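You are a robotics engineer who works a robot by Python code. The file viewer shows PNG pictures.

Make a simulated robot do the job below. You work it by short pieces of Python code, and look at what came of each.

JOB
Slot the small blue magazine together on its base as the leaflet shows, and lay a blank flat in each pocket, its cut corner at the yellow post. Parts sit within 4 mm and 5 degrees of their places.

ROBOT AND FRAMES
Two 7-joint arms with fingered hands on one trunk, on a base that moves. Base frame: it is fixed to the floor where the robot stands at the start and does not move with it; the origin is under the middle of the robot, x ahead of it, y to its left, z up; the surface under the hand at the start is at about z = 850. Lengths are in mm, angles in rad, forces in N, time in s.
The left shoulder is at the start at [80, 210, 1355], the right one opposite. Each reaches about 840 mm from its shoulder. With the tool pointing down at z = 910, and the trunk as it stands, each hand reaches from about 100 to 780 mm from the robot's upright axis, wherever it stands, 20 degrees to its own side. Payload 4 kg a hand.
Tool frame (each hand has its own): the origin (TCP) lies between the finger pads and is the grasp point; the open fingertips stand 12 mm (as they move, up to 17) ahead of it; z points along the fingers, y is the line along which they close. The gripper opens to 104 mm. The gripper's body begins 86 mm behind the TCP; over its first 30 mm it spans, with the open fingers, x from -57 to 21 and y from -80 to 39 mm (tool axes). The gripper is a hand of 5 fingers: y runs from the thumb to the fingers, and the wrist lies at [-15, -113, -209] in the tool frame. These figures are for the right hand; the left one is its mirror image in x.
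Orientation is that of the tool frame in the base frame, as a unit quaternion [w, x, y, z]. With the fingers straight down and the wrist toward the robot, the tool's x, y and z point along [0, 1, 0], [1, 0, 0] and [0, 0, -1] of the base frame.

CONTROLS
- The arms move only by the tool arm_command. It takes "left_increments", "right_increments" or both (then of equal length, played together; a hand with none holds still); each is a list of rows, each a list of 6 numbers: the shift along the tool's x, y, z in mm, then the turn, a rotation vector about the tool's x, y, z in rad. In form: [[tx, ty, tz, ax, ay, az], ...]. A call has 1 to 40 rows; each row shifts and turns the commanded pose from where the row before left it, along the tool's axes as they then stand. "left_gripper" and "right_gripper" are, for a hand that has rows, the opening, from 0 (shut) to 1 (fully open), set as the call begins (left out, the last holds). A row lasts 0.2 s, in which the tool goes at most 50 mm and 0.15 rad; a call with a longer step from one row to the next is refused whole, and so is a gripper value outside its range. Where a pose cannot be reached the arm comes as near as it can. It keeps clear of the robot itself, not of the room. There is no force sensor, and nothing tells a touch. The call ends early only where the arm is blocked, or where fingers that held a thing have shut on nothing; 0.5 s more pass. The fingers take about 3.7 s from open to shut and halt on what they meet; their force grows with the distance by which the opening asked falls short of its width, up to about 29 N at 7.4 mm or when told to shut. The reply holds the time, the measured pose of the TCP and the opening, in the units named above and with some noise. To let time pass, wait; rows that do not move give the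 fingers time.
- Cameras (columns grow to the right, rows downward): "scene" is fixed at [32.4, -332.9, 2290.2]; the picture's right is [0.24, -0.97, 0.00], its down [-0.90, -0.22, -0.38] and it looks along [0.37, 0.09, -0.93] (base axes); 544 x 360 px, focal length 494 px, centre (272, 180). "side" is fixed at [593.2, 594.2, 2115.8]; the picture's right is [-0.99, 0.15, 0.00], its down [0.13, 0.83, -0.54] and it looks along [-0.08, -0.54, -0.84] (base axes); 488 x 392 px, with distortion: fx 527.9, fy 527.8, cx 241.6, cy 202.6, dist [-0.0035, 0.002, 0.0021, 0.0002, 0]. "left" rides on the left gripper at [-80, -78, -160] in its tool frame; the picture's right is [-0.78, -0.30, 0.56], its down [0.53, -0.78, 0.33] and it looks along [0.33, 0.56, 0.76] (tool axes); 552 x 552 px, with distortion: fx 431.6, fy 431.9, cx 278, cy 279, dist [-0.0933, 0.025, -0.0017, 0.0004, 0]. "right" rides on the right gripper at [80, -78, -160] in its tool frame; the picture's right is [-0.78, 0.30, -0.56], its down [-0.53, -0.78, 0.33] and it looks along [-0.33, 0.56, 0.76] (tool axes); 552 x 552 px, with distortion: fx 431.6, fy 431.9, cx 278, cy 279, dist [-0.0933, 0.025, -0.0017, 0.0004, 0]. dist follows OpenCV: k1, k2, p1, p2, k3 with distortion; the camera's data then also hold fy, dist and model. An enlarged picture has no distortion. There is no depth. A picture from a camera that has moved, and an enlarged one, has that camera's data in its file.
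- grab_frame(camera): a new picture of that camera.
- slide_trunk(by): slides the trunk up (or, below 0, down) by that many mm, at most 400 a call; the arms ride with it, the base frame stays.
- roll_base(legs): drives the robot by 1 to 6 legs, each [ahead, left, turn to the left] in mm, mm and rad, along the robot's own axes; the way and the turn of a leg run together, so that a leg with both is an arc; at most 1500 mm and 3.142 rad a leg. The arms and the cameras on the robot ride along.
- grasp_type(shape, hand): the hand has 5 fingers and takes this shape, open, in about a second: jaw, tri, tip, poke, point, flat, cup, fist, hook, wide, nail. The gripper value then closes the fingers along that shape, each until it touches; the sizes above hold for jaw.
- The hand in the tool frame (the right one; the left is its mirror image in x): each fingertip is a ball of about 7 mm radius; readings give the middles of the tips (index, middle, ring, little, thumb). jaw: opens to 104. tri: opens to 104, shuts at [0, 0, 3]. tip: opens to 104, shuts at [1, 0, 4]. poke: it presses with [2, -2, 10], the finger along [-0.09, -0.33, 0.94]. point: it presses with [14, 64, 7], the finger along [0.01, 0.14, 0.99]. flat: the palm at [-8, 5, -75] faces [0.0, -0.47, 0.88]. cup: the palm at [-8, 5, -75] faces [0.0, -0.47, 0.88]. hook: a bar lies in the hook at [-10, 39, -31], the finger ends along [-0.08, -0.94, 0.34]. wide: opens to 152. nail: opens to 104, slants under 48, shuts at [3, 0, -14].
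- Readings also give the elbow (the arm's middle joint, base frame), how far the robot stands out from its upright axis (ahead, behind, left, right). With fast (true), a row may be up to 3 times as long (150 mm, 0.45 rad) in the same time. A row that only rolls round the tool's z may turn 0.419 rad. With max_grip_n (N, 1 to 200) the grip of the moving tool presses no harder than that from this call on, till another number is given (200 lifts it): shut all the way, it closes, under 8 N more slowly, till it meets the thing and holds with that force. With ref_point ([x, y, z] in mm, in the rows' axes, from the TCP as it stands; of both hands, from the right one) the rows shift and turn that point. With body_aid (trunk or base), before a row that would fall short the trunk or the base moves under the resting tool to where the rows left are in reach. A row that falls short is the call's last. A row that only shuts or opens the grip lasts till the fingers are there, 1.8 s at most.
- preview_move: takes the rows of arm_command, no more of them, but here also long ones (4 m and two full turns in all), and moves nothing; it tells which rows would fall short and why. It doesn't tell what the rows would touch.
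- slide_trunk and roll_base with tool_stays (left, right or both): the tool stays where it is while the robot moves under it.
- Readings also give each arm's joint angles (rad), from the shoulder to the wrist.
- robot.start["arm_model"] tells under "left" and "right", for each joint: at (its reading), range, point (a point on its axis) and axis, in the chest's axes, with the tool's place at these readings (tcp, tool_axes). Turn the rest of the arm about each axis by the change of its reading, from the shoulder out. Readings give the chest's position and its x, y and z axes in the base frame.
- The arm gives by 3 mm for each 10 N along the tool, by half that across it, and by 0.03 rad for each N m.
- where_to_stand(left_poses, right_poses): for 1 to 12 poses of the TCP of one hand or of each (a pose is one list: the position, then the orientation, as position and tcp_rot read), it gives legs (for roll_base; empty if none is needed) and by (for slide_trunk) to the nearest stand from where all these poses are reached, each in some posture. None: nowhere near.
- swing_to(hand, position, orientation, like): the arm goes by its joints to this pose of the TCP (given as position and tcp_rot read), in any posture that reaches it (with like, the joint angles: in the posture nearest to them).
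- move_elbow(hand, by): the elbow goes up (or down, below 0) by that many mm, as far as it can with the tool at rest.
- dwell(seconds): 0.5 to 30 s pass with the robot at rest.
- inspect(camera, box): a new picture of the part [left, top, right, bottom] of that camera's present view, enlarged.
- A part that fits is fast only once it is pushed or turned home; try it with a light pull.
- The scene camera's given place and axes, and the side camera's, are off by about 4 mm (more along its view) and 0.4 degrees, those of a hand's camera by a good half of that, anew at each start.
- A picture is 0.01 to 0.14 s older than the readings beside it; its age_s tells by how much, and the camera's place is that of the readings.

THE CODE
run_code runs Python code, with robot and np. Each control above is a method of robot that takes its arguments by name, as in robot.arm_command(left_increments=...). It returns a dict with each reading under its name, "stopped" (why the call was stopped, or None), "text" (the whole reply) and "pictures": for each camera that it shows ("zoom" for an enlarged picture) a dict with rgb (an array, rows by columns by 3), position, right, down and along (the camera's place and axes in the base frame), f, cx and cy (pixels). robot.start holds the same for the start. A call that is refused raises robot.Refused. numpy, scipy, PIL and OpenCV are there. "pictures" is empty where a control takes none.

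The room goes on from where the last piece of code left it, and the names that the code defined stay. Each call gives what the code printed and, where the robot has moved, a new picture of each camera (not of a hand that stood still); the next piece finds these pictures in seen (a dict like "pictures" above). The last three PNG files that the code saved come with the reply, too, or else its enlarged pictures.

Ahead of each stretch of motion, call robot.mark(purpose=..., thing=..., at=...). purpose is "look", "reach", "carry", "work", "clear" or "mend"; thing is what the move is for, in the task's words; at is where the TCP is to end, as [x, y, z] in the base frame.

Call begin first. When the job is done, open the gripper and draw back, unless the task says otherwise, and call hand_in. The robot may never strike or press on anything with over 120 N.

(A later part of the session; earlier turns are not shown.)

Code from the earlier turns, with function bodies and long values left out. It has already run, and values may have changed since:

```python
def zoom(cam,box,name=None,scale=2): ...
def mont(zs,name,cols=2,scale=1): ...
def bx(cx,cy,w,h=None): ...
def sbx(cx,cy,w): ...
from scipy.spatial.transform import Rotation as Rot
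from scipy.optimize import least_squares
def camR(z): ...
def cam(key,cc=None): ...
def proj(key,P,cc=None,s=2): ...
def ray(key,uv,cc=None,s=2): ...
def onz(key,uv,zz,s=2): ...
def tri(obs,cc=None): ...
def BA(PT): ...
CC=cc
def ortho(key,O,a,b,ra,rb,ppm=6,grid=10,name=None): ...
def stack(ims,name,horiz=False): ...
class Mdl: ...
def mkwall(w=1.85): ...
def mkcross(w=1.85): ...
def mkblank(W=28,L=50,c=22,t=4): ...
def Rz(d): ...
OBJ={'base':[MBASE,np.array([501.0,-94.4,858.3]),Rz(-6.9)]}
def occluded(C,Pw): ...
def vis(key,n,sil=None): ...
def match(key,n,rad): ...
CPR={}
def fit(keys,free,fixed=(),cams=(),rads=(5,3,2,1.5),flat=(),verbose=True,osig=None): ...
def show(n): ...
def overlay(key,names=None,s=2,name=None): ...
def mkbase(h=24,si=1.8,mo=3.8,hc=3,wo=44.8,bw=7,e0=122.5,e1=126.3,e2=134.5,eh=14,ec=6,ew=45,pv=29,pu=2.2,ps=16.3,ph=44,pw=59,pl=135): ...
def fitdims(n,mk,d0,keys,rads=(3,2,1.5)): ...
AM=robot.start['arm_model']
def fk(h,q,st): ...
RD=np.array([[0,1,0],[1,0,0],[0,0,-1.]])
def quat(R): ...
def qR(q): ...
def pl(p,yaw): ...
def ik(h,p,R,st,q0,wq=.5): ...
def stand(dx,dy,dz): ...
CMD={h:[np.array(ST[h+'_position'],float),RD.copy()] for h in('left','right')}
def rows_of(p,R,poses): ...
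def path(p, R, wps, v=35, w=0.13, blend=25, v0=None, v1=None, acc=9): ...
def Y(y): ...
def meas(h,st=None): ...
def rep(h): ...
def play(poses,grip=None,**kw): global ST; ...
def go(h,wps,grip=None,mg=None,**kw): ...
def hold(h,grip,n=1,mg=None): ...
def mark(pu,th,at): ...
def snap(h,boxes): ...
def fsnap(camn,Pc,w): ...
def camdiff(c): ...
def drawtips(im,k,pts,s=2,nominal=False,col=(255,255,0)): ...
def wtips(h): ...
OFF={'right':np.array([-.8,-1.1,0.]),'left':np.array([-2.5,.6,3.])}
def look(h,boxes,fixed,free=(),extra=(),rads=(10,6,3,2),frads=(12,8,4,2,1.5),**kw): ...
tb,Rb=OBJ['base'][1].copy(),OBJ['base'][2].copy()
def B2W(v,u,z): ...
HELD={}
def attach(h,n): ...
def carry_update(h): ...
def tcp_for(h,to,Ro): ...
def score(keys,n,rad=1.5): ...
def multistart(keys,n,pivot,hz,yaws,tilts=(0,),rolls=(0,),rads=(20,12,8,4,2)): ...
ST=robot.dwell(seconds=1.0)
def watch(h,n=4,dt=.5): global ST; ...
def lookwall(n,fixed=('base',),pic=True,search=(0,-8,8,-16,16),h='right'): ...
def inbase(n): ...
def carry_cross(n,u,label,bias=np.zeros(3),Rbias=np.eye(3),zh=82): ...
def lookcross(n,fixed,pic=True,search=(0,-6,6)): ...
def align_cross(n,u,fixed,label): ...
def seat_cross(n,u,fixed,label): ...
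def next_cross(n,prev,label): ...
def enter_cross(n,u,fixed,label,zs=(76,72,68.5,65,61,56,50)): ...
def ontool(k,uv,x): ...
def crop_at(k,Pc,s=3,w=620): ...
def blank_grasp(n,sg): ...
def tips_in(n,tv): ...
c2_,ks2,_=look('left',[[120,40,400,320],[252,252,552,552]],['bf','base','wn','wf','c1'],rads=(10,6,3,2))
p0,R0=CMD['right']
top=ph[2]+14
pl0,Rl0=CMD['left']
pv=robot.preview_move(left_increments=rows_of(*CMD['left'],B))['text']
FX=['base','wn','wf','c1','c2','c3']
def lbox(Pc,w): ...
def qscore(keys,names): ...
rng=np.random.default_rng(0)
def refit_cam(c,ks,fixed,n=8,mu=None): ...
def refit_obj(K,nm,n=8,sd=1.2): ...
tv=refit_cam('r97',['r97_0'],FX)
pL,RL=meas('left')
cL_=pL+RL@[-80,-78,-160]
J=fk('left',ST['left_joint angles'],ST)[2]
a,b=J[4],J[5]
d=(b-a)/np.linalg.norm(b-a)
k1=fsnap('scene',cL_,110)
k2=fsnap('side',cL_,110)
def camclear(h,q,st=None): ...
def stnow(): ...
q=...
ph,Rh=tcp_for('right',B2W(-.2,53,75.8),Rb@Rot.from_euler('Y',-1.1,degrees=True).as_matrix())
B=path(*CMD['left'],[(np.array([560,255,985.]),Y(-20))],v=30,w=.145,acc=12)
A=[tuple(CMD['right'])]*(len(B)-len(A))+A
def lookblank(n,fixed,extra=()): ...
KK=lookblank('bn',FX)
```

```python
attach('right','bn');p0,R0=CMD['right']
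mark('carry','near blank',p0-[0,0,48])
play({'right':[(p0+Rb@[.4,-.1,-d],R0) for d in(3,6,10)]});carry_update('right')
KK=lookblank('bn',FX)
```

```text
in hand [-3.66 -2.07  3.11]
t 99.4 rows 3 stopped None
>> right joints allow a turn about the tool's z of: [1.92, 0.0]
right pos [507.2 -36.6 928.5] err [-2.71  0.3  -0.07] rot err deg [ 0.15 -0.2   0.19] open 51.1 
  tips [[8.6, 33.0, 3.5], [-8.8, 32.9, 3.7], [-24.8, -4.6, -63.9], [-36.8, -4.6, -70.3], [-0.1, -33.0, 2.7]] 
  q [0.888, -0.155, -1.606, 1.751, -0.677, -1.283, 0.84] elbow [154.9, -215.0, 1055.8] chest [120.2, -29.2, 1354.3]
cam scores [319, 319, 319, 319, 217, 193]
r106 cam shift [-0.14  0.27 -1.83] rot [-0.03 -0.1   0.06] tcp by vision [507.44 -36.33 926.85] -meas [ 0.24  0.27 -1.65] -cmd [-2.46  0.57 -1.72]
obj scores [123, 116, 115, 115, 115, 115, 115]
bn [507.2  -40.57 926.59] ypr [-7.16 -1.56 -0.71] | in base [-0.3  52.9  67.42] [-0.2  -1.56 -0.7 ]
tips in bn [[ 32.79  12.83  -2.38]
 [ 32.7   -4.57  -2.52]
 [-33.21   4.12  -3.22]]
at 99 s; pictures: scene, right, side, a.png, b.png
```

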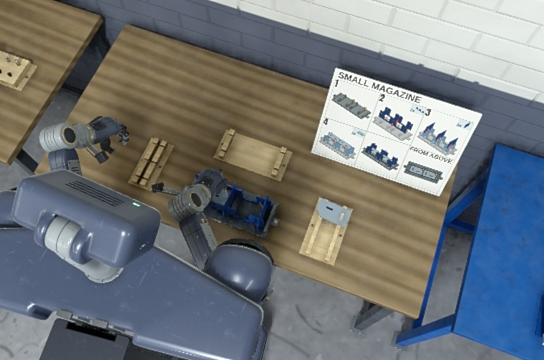

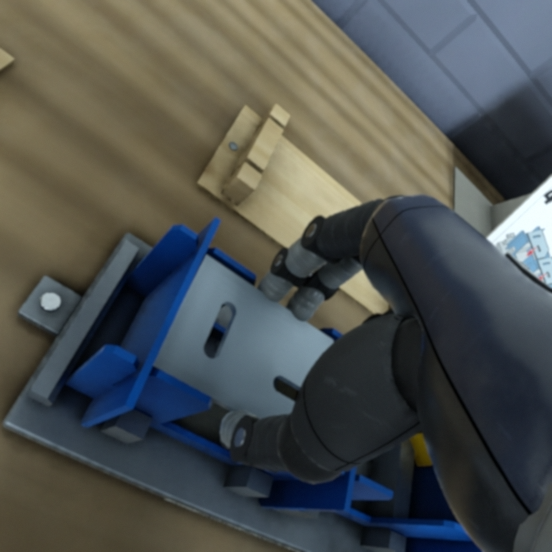

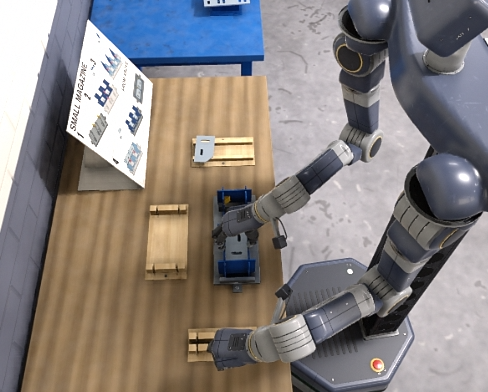

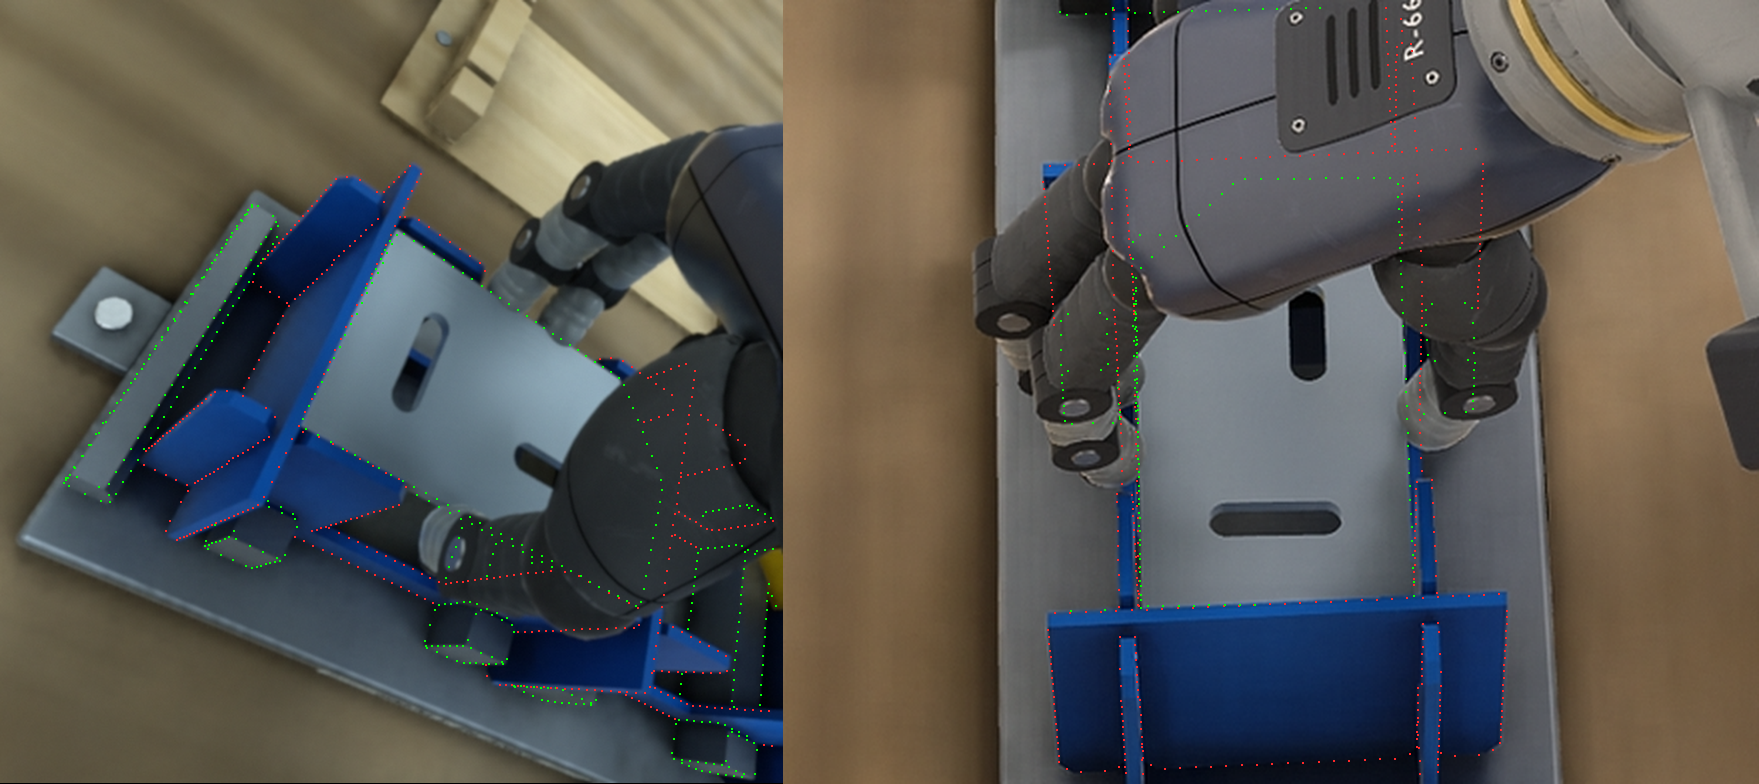

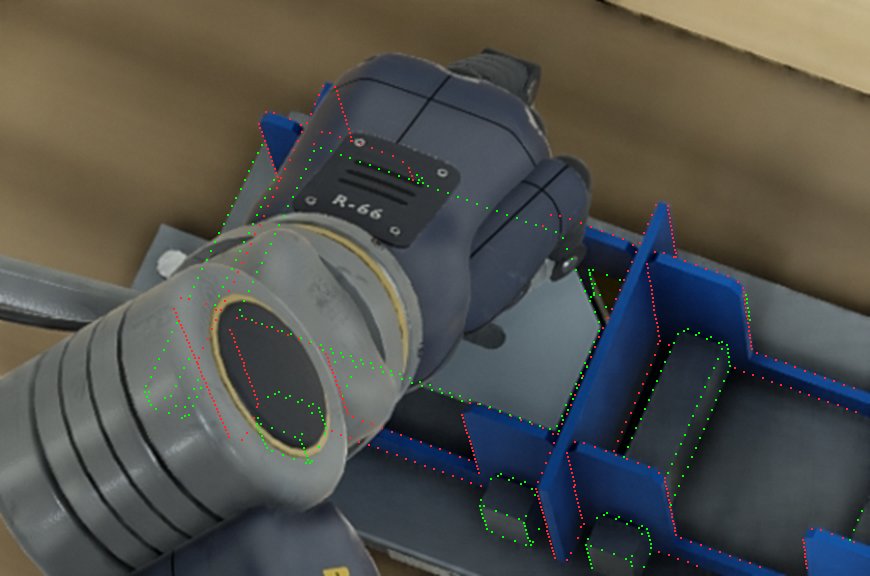

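```python
attach('right','bn');p0,R0=CMD['right']
go('right',[(p0+Rb@[0,0,-38.3],R0)],v=7,v0=5,v1=2.5,acc=2);carry_update('right')
KK=lookblank('bn',FX)
```

```text
in hand [-3.95 -2.3   1.95]
t 101.1 rows 7 stopped None
>> right joints allow a turn about the tool's z of: [1.745, -4.363]
right pos [508.7 -36.9 889.4] err [-1.2   0.01 -0.87] rot err deg [ 0.   -0.03  0.18] open 50.9 
  tips [[8.6, 33.0, 3.5], [-9.2, 33.7, 3.5], [-24.8, -4.6, -63.9], [-36.8, -4.6, -70.3], [-0.1, -33.0, 2.7]] 
  q [0.766, -0.159, -1.459, 1.637, -0.7, -1.166, 0.906] elbow [149.2, -218.2, 1059.7] chest [121.1, -30.1, 1354.8]
cam scores [216, 216, 216, 215, 215, 60]
r109 cam shift [ 0.57 -0.61 -2.17] rot [ 0.2  -0.05  0.22] tcp by vision [509.76 -36.67 886.97] -meas [ 1.06  0.23 -2.43] -cmd [-0.14  0.24 -3.3 ]
obj scores [51, 51, 51, 49, 49, 46, 43]
bn [507.73 -42.1  887.03] ypr [-7.14 -1.1  -0.15] | in base [ 0.41 51.46 27.86] [-0.18 -1.1  -0.14]
tips in bn [[ 34.4   14.28  -2.71]
 [ 35.14  -3.51  -2.48]
 [-31.57   5.42  -3.73]]
at 101 s; pictures: scene, right, side, a.png, b.png
```

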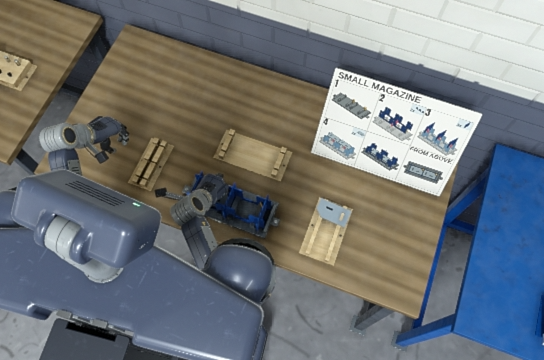

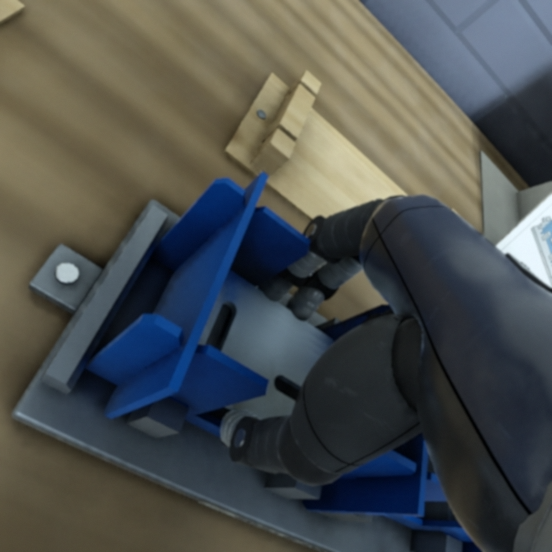

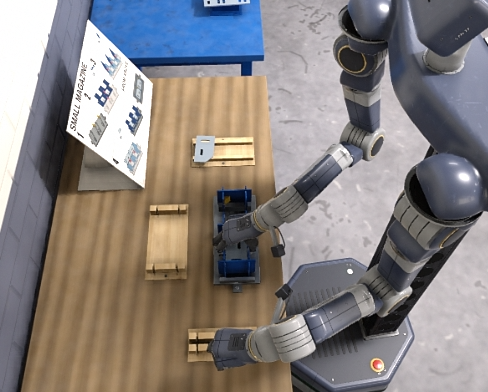

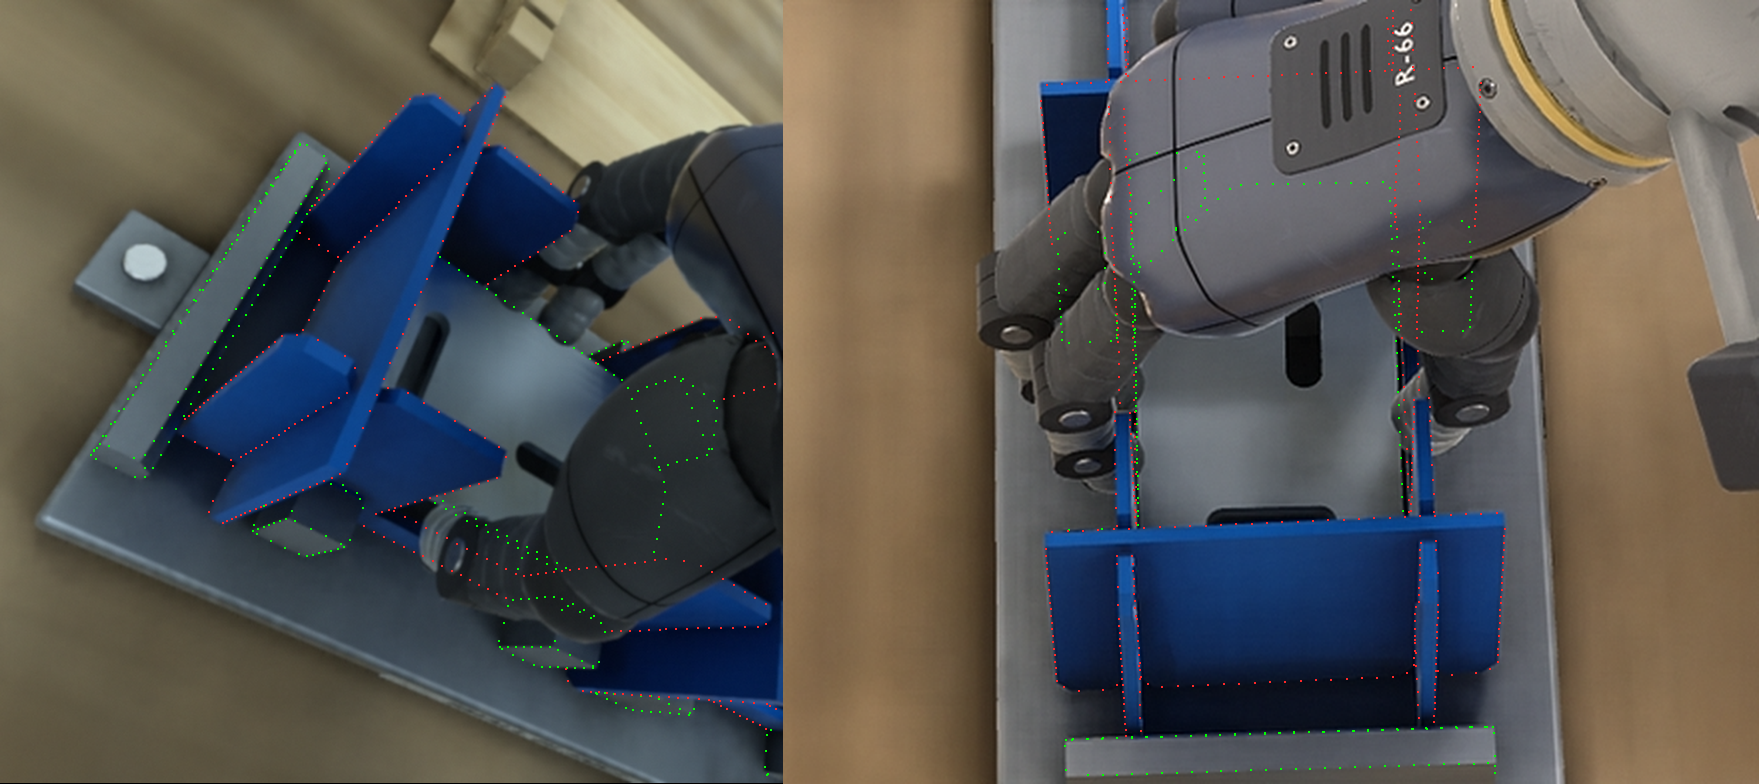

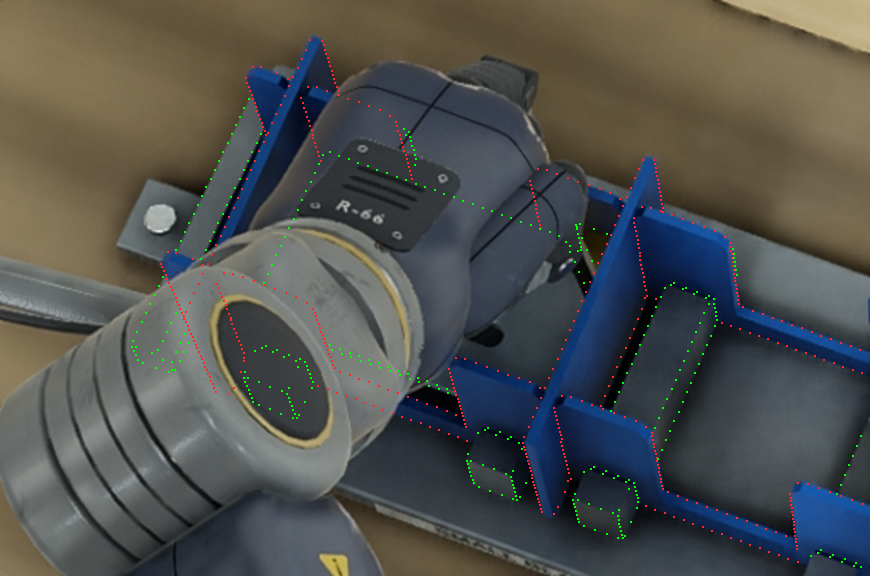

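```python
def simulate(h,poses,q0,step=2):
    q=np.array(q0)
    for i,(p,R) in enumerate(poses):
        q,e=ik(h,p,R,stnow(),q)
        if i%step==0 or i==len(poses)-1: print(i,p.round(),round(Rot.from_matrix(R@RD).as_euler('ZYX',degrees=True)[0]),q,round(e,1),'cam',round(camclear(h,q,stnow())),'elbow',fk(h,q,stnow())[2][3].round())
    return q
p0,R0=CMD['right']
g,Rg=blank_grasp('bf',1)
up=p0+Rb@[-3.5,0,85]
WA=[(up,R0),(np.array([528,-250,980.]),Y(-70)),(g+[0,0,75],Rg),(g,Rg)]
A=path(p0,R0,WA,v=30,w=.145,acc=8,blend=22)
print(len(A));q=simulate('right',A,ST['right_joint angles'],3)
print(robot.preview_move(right_increments=rows_of(p0,R0,A))['text'])
g2,Rg2=blank_grasp('bf',-1)
WB=[(up,R0),(g2+[0,0,100],Rg2),(g2,Rg2),(g2+[0,0,90],Rg2),(np.array([520,-270,960.]),Y(81)),(B2W(0,-53,100),Y(173)),(B2W(0,-53,30),Y(173))]
Bp=path(p0,R0,WB,v=40,w=.145,acc=8,blend=22)
q=simulate('right',Bp,ST['right_joint angles'],3)
```

```text
31
0 [510. -37. 898.] -7 [ 0.81 -0.16 -1.5   1.66 -0.7  -1.19  0.89] 0.0 cam 110 elbow [ 153. -217. 1059.]
3 [507. -38. 964.] -7 [ 1.02 -0.27 -1.67  1.84 -0.74 -1.33  0.69] 0.0 cam 110 elbow [ 143. -183. 1066.]
6 [ 514. -110.  977.] -29 [ 1.1  -0.33 -1.6   1.9  -0.87 -1.44  0.84] 0.0 cam 110 elbow [ 140. -162. 1071.]
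9 [ 522. -193.  979.] -53 [ 1.38 -0.41 -1.61  1.89 -0.98 -1.5   0.96] 0.0 cam 110 elbow [ 160. -127. 1079.]
12 [ 529. -260.  978.] -78 [ 1.76 -0.54 -1.7   1.78 -1.14 -1.54  1.1 ] 0.0 cam 110 elbow [ 211.  -87. 1096.]
15 [ 534. -290.  971.] -102 [ 1.86 -0.73 -1.57  1.69 -1.38 -1.5   1.39] 27.9 cam 109 elbow [ 239.  -42. 1131.]
18 [ 538. -321.  963.] -126 [ 1.86 -0.63 -1.57  1.69 -1.3  -1.67  1.74] 78.0 cam 110 elbow [ 233.  -63. 1113.]
21 [ 542. -352.  956.] -150 [ 1.86 -0.48 -1.57  1.72 -1.07 -1.85  2.09] 127.9 cam 110 elbow [ 222. -101. 1089.]
24 [ 547. -383.  949.] -175 [ 1.86 -0.24 -1.55  1.76 -0.63 -2.    2.52] 170.9 cam 110 elbow [ 203. -166. 1063.]
27 [ 550. -404.  916.] 169 [ 0.01  0.98  1.2   0.67 -1.24 -1.94  2.67] 0.0 cam 110 elbow [ 448. -223. 1183.]
30 [ 550. -404.  869.] 169 [ 0.11  0.96  1.21  0.46 -1.23 -1.82  2.78] 0.0 cam 110 elbow [ 445. -246. 1178.]
every row is in reach
right fingertips at the last pose, as now bent (base frame): [[513.0, -405.0, 866.0], [515.0, -388.0, 866.0], [559.0, -380.0, 934.0], [562.0, -368.0, 940.0], [579.0, -409.0, 864.0]]
0 [510. -37. 898.] -7 [ 0.81 -0.16 -1.5   1.66 -0.7  -1.19  0.89] 0.0 cam 110 elbow [ 153. -217. 1059.]
3 [507. -40. 967.] -7 [ 1.02 -0.27 -1.67  1.85 -0.73 -1.33  0.68] 0.0 cam 110 elbow [ 144. -183. 1066.]
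6 [ 520. -150.  973.] -9 [ 0.8  -0.33 -1.04  2.04 -0.49 -1.19  0.29] 0.0 cam 110 elbow [ 116. -176. 1074.]
9 [ 534. -269.  971.] -10 [ 0.92 -0.23 -0.7   2.05 -0.08 -1.19 -0.11] 0.0 cam 110 elbow [ 142. -182. 1066.]
12 [ 547. -387.  968.] -11 [ 1.08  0.02 -0.52  1.89  0.25 -1.26 -0.36] 0.0 cam 109 elbow [ 188. -234. 1055.]
15 [ 549. -399.  882.] -11 [ 1.1  -0.04 -0.49  1.64  0.3  -0.98 -0.51] 0.0 cam 109 elbow [ 181. -218. 1056.]
18 [ 546. -388.  959.] -3 [ 1.1   0.04 -0.5   1.84  0.37 -1.28 -0.54] 0.0 cam 104 elbow [ 191. -240. 1055.]
21 [ 538. -353.  960.] 22 [ 1.11  0.1  -0.51  1.79  0.59 -1.47 -0.91] 0.0 cam 82 elbow [ 199. -256. 1055.]
24 [ 531. -318.  960.] 47 [ 1.08  0.2  -0.56  1.71  0.74 -1.65 -1.18] 0.0 cam 54 elbow [ 213. -282. 1058.]
27 [ 523. -283.  960.] 72 [ 1.    0.3  -0.64  1.62  0.86 -1.8  -1.4 ] 0.0 cam 29 elbow [ 232. -309. 1064.]
30 [ 516. -249.  960.] 96 [ 0.89  0.41 -0.73  1.52  0.95 -1.91 -1.6 ] 0.0 cam 12 elbow [ 259. -331. 1075.]
33 [ 509. -216.  960.] 121 [ 0.75  0.52 -0.84  1.43  1.03 -2.   -1.8 ] 0.0 cam 24 elbow [ 293. -344. 1089.]
36 [ 502. -182.  959.] 146 [ 0.64  0.68 -1.08  1.35  1.19 -2.   -1.97] 0.0 cam 40 elbow [ 338. -362. 1117.]
39 [ 495. -149.  958.] 171 [ 0.46  0.82 -1.26  1.28  1.29 -2.   -2.18] 0.0 cam 59 elbow [ 387. -353. 1147.]
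42 [ 495. -146.  897.] 173 [ 0.42  0.78 -1.32  1.12  1.22 -1.87 -2.31] 0.0 cam 72 elbow [ 383. -341. 1138.]
43 [ 495. -146.  889.] 173 [ 0.41  0.77 -1.33  1.1   1.22 -1.85 -2.33] 0.0 cam 74 elbow [ 383. -339. 1137.]
at 101 s; pictures: scene, side
```

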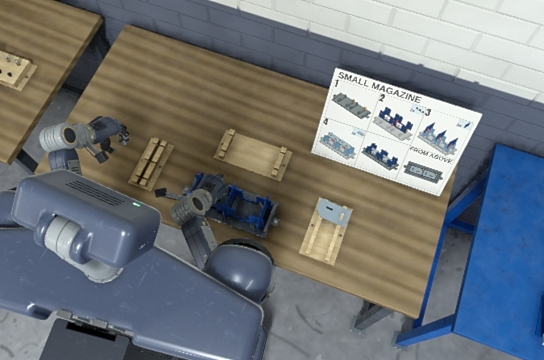

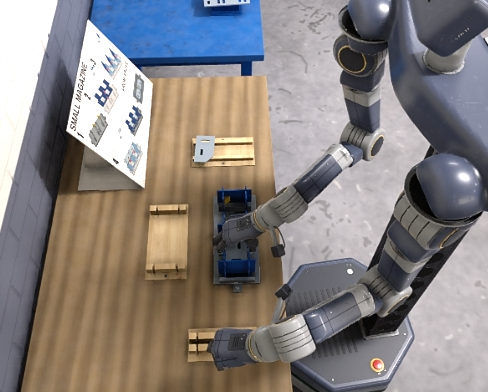

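```python
WA=[(up,R0),(np.array([530,-350,975.]),Y(-45)),(g+[0,0,62],Rg),(g,Rg)]
A=path(p0,R0,WA,v=34,w=.145,acc=8,blend=22)
print(len(A),robot.preview_move(right_increments=rows_of(p0,R0,A))['text'])
Rp=Rb@Rot.from_euler('Y',-3,degrees=True).as_matrix()@RD
WC=[(g+[0,0,60],Rg),(np.array([525,-350,960.]),Y(-50)),(B2W(0,-50,98),Rp),(B2W(0,-50,30),Rp)]
C=path(g,Rg,WC,v=34,w=.145,acc=8,blend=22)
print(len(C),robot.preview_move(right_increments=rows_of(p0,R0,A[::-2][::-1]+C[::-2][::-1]))['text'])
def ik2(h,p,R,st,q0):
    rg=np.array(AM[h]['range']);q0=np.clip(q0,rg[:,0]+.011,rg[:,1]-.011);mid=rg.mean(1);hw=(rg[:,1]-rg[:,0])/2
    def res(q):
        a,B,_=fk(h,q,st);U,S,V=np.linalg.svd(B)
        return np.r_[a-p,300*Rot.from_matrix(U@V@R.T).as_rotvec(),(q-q0)*.8,(q-mid)/hw]
    s=least_squares(res,q0,bounds=(rg[:,0]+.01,rg[:,1]-.01));return s.x,np.linalg.norm(s.fun[:6])
q=np.array(ST['right_joint angles'])
for i,(p,R) in enumerate(A):
    q,e=ik2('right',p,R,stnow(),q)
    if i%3==0: print(i,p.round(),round(Rot.from_matrix(R@RD).as_euler('ZYX',degrees=True)[0]),q,round(e,1),'cam',round(camclear('right',q,stnow())),fk('right',q,stnow())[2][[3,5]].round().ravel())
```

```text
35 every row is in reach
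right fingertips at the last pose, as now bent (base frame): [[513.0, -406.0, 866.0], [516.0, -388.0, 866.0], [559.0, -380.0, 933.0], [562.0, -369.0, 939.0], [580.0, -410.0, 864.0]]
31 every row is in reach
right fingertips at the last pose, as now bent (base frame): [[527.0, -138.0, 886.0], [526.0, -156.0, 886.0], [483.0, -167.0, 953.0], [480.0, -178.0, 959.0], [461.0, -139.0, 884.0]]
0 [510. -37. 898.] -7 [ 0.8  -0.16 -1.5   1.66 -0.69 -1.2   0.89] 0.0 cam 110 [ 154. -219. 1059.  386.  -32. 1102.]
3 [507. -39. 966.] -7 [ 1.   -0.37 -1.58  1.84 -0.79 -1.26  0.61] 0.0 cam 110 [ 127. -159. 1075.  383.  -35. 1170.]
6 [ 513. -130.  975.] -19 [ 0.65 -0.17 -1.15  1.99 -0.63 -1.41  0.72] 0.0 cam 110 [ 144. -218. 1061.  395. -104. 1180.]
9 [ 521. -230.  975.] -31 [ 0.31 -0.14 -0.52  2.04 -0.5  -1.4   0.68] 0.0 cam 110 [ 142. -231. 1061.  413. -182. 1182.]
12 [ 528. -330.  975.] -43 [ 0.24 -0.06 -0.13  2.   -0.38 -1.4   0.59] 0.0 cam 110 [ 163. -233. 1057.  434. -264. 1184.]
15 [ 533. -357.  969.] -65 [ 0.09  0.05 -0.02  1.87 -0.55 -1.57  0.95] 0.0 cam 110 [ 198. -240. 1054.  471. -260. 1178.]
18 [ 536. -366.  962.] -89 [-0.03  0.2   0.08  1.68 -0.69 -1.79  1.31] 0.0 cam 110 [ 243. -237. 1057.  522. -251. 1170.]
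21 [ 539. -375.  955.] -113 [-0.11  0.37  0.24  1.46 -0.78 -1.95  1.63] 0.0 cam 110 [ 292. -225. 1069.  575. -263. 1162.]
24 [ 543. -384.  947.] -138 [-0.23  0.58  0.6   1.21 -0.95 -2.    1.89] 0.0 cam 110 [ 346. -194. 1095.  623. -295. 1153.]
27 [ 546. -393.  940.] -162 [-0.18  0.8   0.9   0.97 -1.12 -2.    2.21] 0.0 cam 110 [ 402. -186. 1137.  657. -344. 1145.]
30 [ 549. -402.  932.] 173 [-0.03  0.95  1.11  0.75 -1.18 -2.    2.58] 0.0 cam 110 [ 441. -214. 1175.  672. -402. 1136.]
33 [ 550. -404.  877.] 169 [ 0.14  0.89  0.85  0.5  -0.89 -1.92  2.8 ] 0.0 cam 110 [ 427. -256. 1157.  673. -412. 1081.]
at 101 s; pictures: scene, side
```

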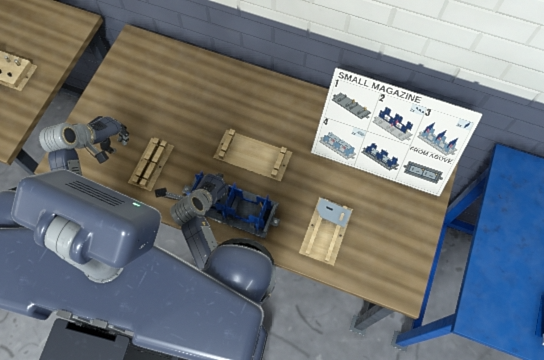

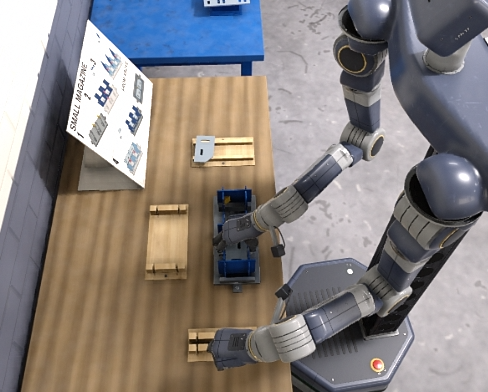

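```python
p0,R0=CMD['right']
mark('clear','near blank',up)
play({'right':[(p0+Rb@[d,0,0],R0) for d in(-.4,-1,-1.8,-2.7,-3.5)]},{'right':.69})
assert ST['right_opening']>62
p1=CMD['right'][0]
hv=g+[0,0,22]-OFF['right']
A=path(p1,R0,[(p1+[0,0,30],R0)],v=14,v0=6,v1=14,acc=4)
A+=path(*A[-1],[(up,R0),(np.array([530,-350,972.]),Y(-45)),(hv+[0,0,26],Rg),(hv,Rg)],v=34,w=.145,v0=20,v1=6,acc=8,blend=22)
pv=robot.preview_move(right_increments=rows_of(*CMD['right'],A))['text'];print(len(A),pv);assert 'every row' in pv
mark('reach','far blank',hv)
play({'right':A})
c,ks,tv=look('right',[[40,150,440,550]],['bf'],rads=(12,8,4,2));TP=tips_in('bf',tv)
k1=fsnap('side',B2W(0,0,30),135);k2=fsnap('scene',B2W(0,0,30),120);k3=fsnap('side',OBJ['bf'][1]+[0,0,20],70);k4=fsnap('scene',OBJ['bf'][1]+[0,0,20],80)
OBJ['bn'][1]=B2W(0,53,28.2);OBJ['bn'][2]=Rb.copy();refit_obj([k1,k2],'bn',4)
stack([overlay(k1,s=1.8),overlay(k2,s=1.8)],'a.png',True)
stack([drawtips(overlay(k,s=1.3),k,TP,1.3) for k in(ks[0],k3,k4)],'b.png',True)
```

```text
t 103.3 rows 5 stopped None
>> right joints allow a turn about the tool's z of: [1.745, -4.363]
right pos [503.2 -36.9 890.4] err [-3.23 -0.42  0.13] rot err deg [ 0.   -0.03  0.18] open 72.1 
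  tips [[8.7, 41.8, 3.6], [-9.1, 42.7, 3.7], [-25.4, -7.2, -56.4], [-35.8, -8.8, -62.0], [0.0, -43.2, 3.2]] 
  q [0.73, -0.173, -1.419, 1.648, -0.71, -1.166, 0.902] elbow [144.3, -216.4, 1059.3] chest [120.8, -30.0, 1354.8]
35 every row is in reach
right fingertips at the last pose, as now bent (base frame): [[506.0, -403.0, 890.0], [509.0, -385.0, 890.0], [564.0, -380.0, 948.0], [568.0, -369.0, 954.0], [592.0, -411.0, 887.0]]
t 111.4 rows 35 stopped None
>> right joints allow a turn about the tool's z of: [0.349, -6.109]
right pos [ 549.7 -401.4  893.1] err [-1.76  0.88 -0.26] rot err deg [-0.16  0.04  0.11] open 72.1 
  tips [[8.7, 41.8, 3.6], [-9.1, 42.7, 3.7], [-25.4, -7.2, -56.4], [-35.8, -8.8, -62.0], [0.0, -43.2, 3.2]] 
  q [0.059, 0.932, 1.059, 0.588, -1.082, -1.927, 2.735] elbow [437.6, -236.9, 1169.3] chest [122.5, -29.4, 1354.3]
r110_0/bf 107 0.15
cam r110 [1.14 1.83 2.58] [ 0.15 -0.07 -0.13]
r110 cam shift [ 0.09  2.76 -1.92] rot [-0.01  0.04  0.21] tcp by vision [ 549.35 -398.91  891.21] -meas [-0.35  2.49 -1.89] -cmd [-2.11  3.37 -2.15]
tips in bf [[ 42.18   6.53  20.44]
 [ 43.18 -11.27  20.32]
 [-42.7   -2.63  17.03]]
obj scores [117, 117, 117, 117]
bn [507.7  -39.87 887.14] ypr [-6.79 -0.51  0.23] | in base [ 0.1  53.66 27.98] [ 0.17 -0.52  0.24]
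at 111 s; pictures: scene, right, side, a.png
```

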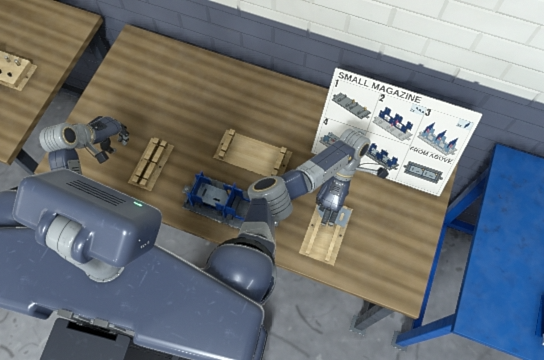

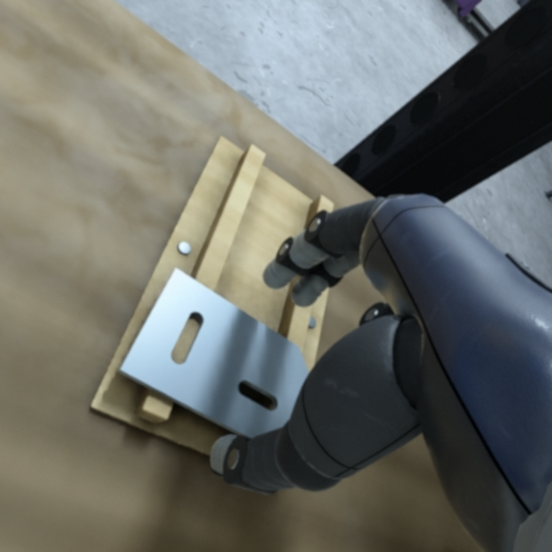

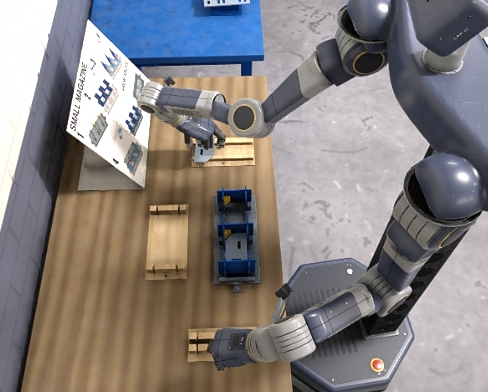

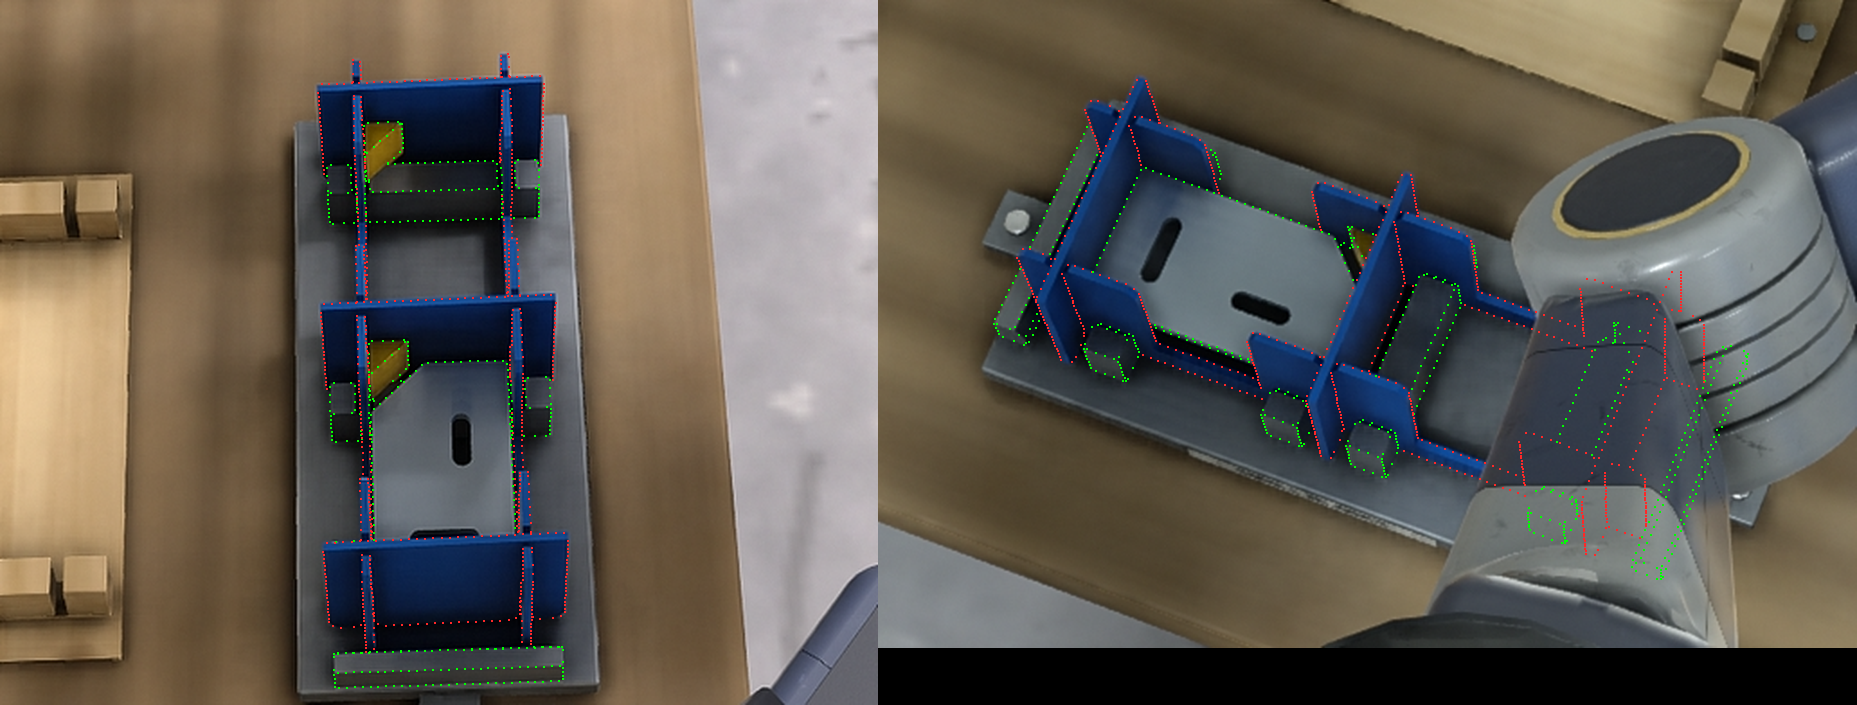

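```python
p0,R0=CMD['right'];Rf=OBJ['bf'][2]
gg=p0+Rf@[-.3,5.8,-22.9]
mark('reach','far blank',gg)
go('right',[(gg,R0)],v=9,v0=6,v1=3,acc=3)
c,ks,tv=look('right',[[40,150,440,550]],['bf'],rads=(8,4,2));TP=tips_in('bf',tv)
k3=fsnap('side',OBJ['bf'][1]+[0,0,20],70)
stack([drawtips(overlay(k,s=1.6),k,TP,1.6) for k in(ks[0],k3)],'a.png',True)
```

```text
t 112.5 rows 4 stopped None
>> right joints allow a turn about the tool's z of: [0.175, -5.934]
right pos [ 548.8 -407.2  869.3] err [-1.85  0.83 -1.16] rot err deg [-0.07  0.11  0.11] open 72.1 
  tips [[8.7, 41.8, 3.6], [-9.1, 42.7, 3.7], [-25.4, -7.2, -56.4], [-35.8, -8.8, -62.0], [0.0, -43.2, 3.2]] 
  q [0.129, 0.932, 1.051, 0.464, -1.08, -1.855, 2.786] elbow [434.5, -250.7, 1170.0] chest [122.5, -29.5, 1354.3]
r115_0/bf 87 0.14
cam r115 [0.09 2.38 1.5 ] [ 0.16 -0.01  0.06]
r115 cam shift [ 1.24  1.64 -1.92] rot [-0.06  0.15  0.05] tcp by vision [ 549.55 -405.78  867.45] -meas [ 0.75  1.42 -1.85] -cmd [-1.1   2.24 -3.01]
tips in bf [[ 40.71  13.13  -3.19]
 [ 41.66  -4.66  -3.3 ]
 [-44.19   4.2   -6.87]]
at 113 s; pictures: scene, right, side, a.png
```

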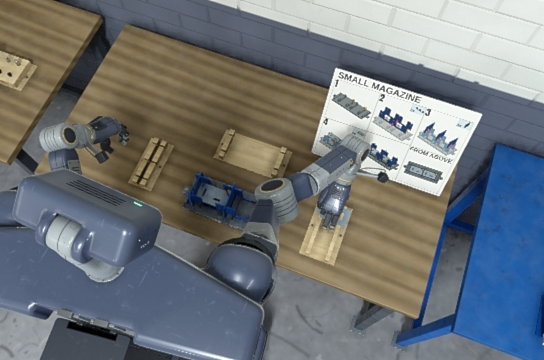

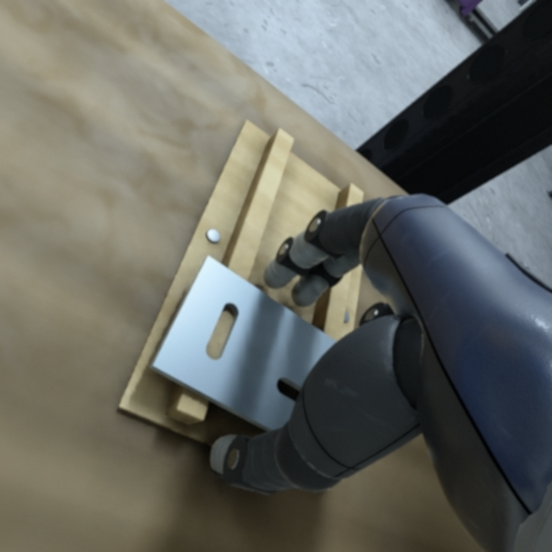

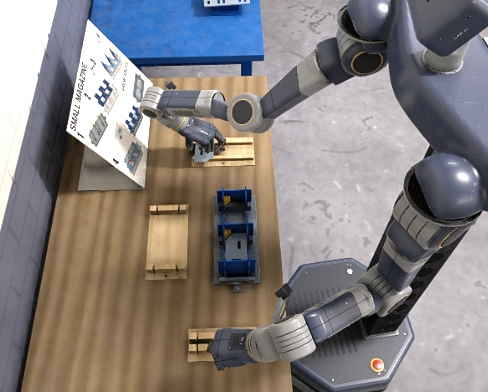

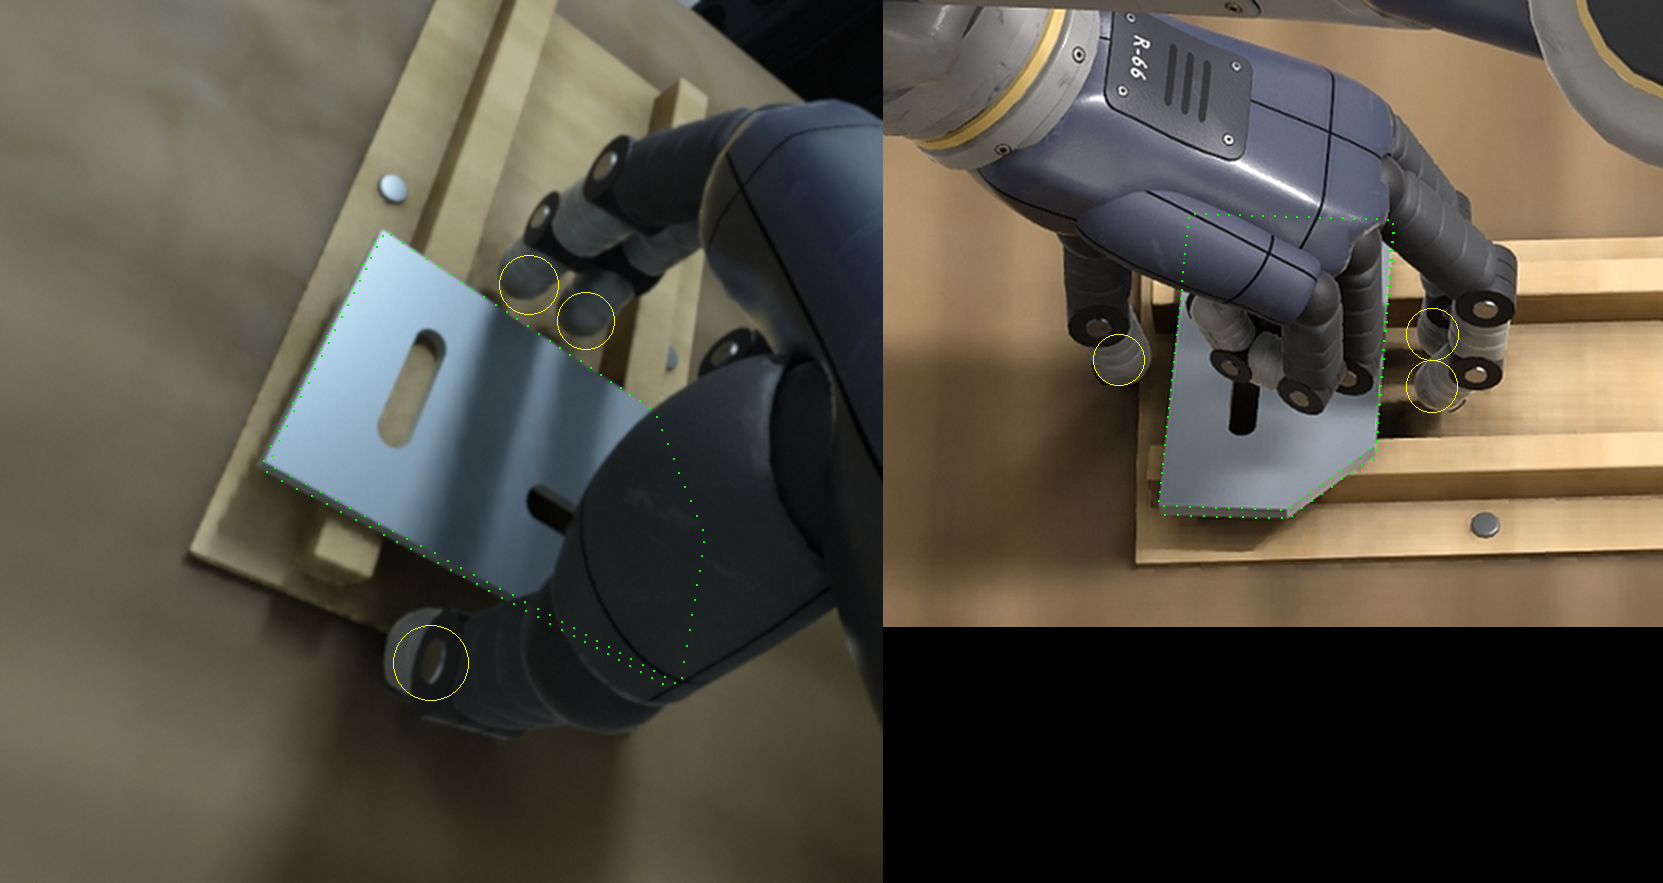

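```python
hold('right',0,1,mg=8)
assert 46<ST['right_opening']<58
p0,R0=CMD['right']
HELD['right']=('bf',np.array([-3.9,-2.1,2.7]),R0.T@OBJ['bf'][2])
ph,Rh=tcp_for('right',B2W(-.2,-53,82),Rb)
A=path(p0,R0,[(p0+[0,0,20],R0)],v=10,v0=4,v1=10,acc=3)
top=ph[2]+14
tilt=Rot.from_euler('Y',-2.5,degrees=True).as_matrix()
A+=path(*A[-1],[(p0+[0,0,45],R0),(np.array([522,-345,top]),Rz(-48)@tilt@RD),(np.r_[ph[:2],top],Rh),(ph,Rh)],v=30,w=.14,v0=15,v1=6,acc=6,blend=22)
pv=robot.preview_move(right_increments=rows_of(*CMD['right'],A))['text'];print(len(A),pv);assert 'every row' in pv
mark('carry','far blank',ph)
play({'right':A});carry_update('right')
FX=['base','wn','wf','c1','c2','c3']
KK=lookblank('bf',FX)
```

```text
t 114.2 rows 1 stopped None
>> right joints allow a turn about the tool's z of: [0.175, -5.934]
right pos [ 549.  -407.   869.2] err [-1.65  1.03 -1.26] rot err deg [0.09 0.1  0.11] open 50.4 
  tips [[8.9, 30.9, 3.8], [-8.2, 31.0, 3.8], [-24.7, -7.4, -60.5], [-36.1, -8.0, -66.0], [0.2, -35.3, 2.2]] 
  q [0.127, 0.932, 1.051, 0.464, -1.08, -1.855, 2.786] elbow [434.5, -250.7, 1170.0] chest [122.6, -29.6, 1354.3]
32 every row is in reach
right fingertips at the last pose, as now bent (base frame): [[527.0, -137.0, 941.0], [525.0, -155.0, 941.0], [483.0, -166.0, 1003.0], [480.0, -177.0, 1009.0], [461.0, -138.0, 939.0]]
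t 121.0 rows 32 stopped None
>> right joints allow a turn about the tool's z of: [1.222, -1.92]
right pos [ 495.2 -142.7  941.9] err [-1.71 -0.63 -2.08] rot err deg [ 0.27  0.29 -0.17] open 49.5 
  tips [[8.9, 30.9, 3.8], [-8.2, 31.0, 3.8], [-25.1, -4.2, -65.4], [-37.2, -5.8, -69.7], [0.2, -35.3, 2.2]] 
  q [-0.965, -0.271, 0.365, 2.014, -0.374, -1.258, 0.789] elbow [138.2, -318.8, 1071.6] chest [121.7, -29.9, 1354.3]
cam scores [223, 223, 223, 222, 222, 222]
r119 cam shift [-0.3   0.93 -2.31] rot [-0.07 -0.07  0.12] tcp by vision [ 495.28 -141.81  939.79] -meas [ 0.08  0.89 -2.11] -cmd [-1.63  0.26 -4.19]
obj scores [174, 174, 109, 109, 104, 87, 70]
bf [ 492.08 -145.49  941.18] ypr [-6.94  0.6   3.71] | in base [ -2.6  -53.08  81.99] [0.02 0.6  3.72]
tips in bf [[ 33.8   12.66  -4.43]
 [ 33.89  -4.41  -3.36]
 [-32.4    3.94  -5.59]]
at 121 s; pictures: scene, right, side, a.png, b.png
```

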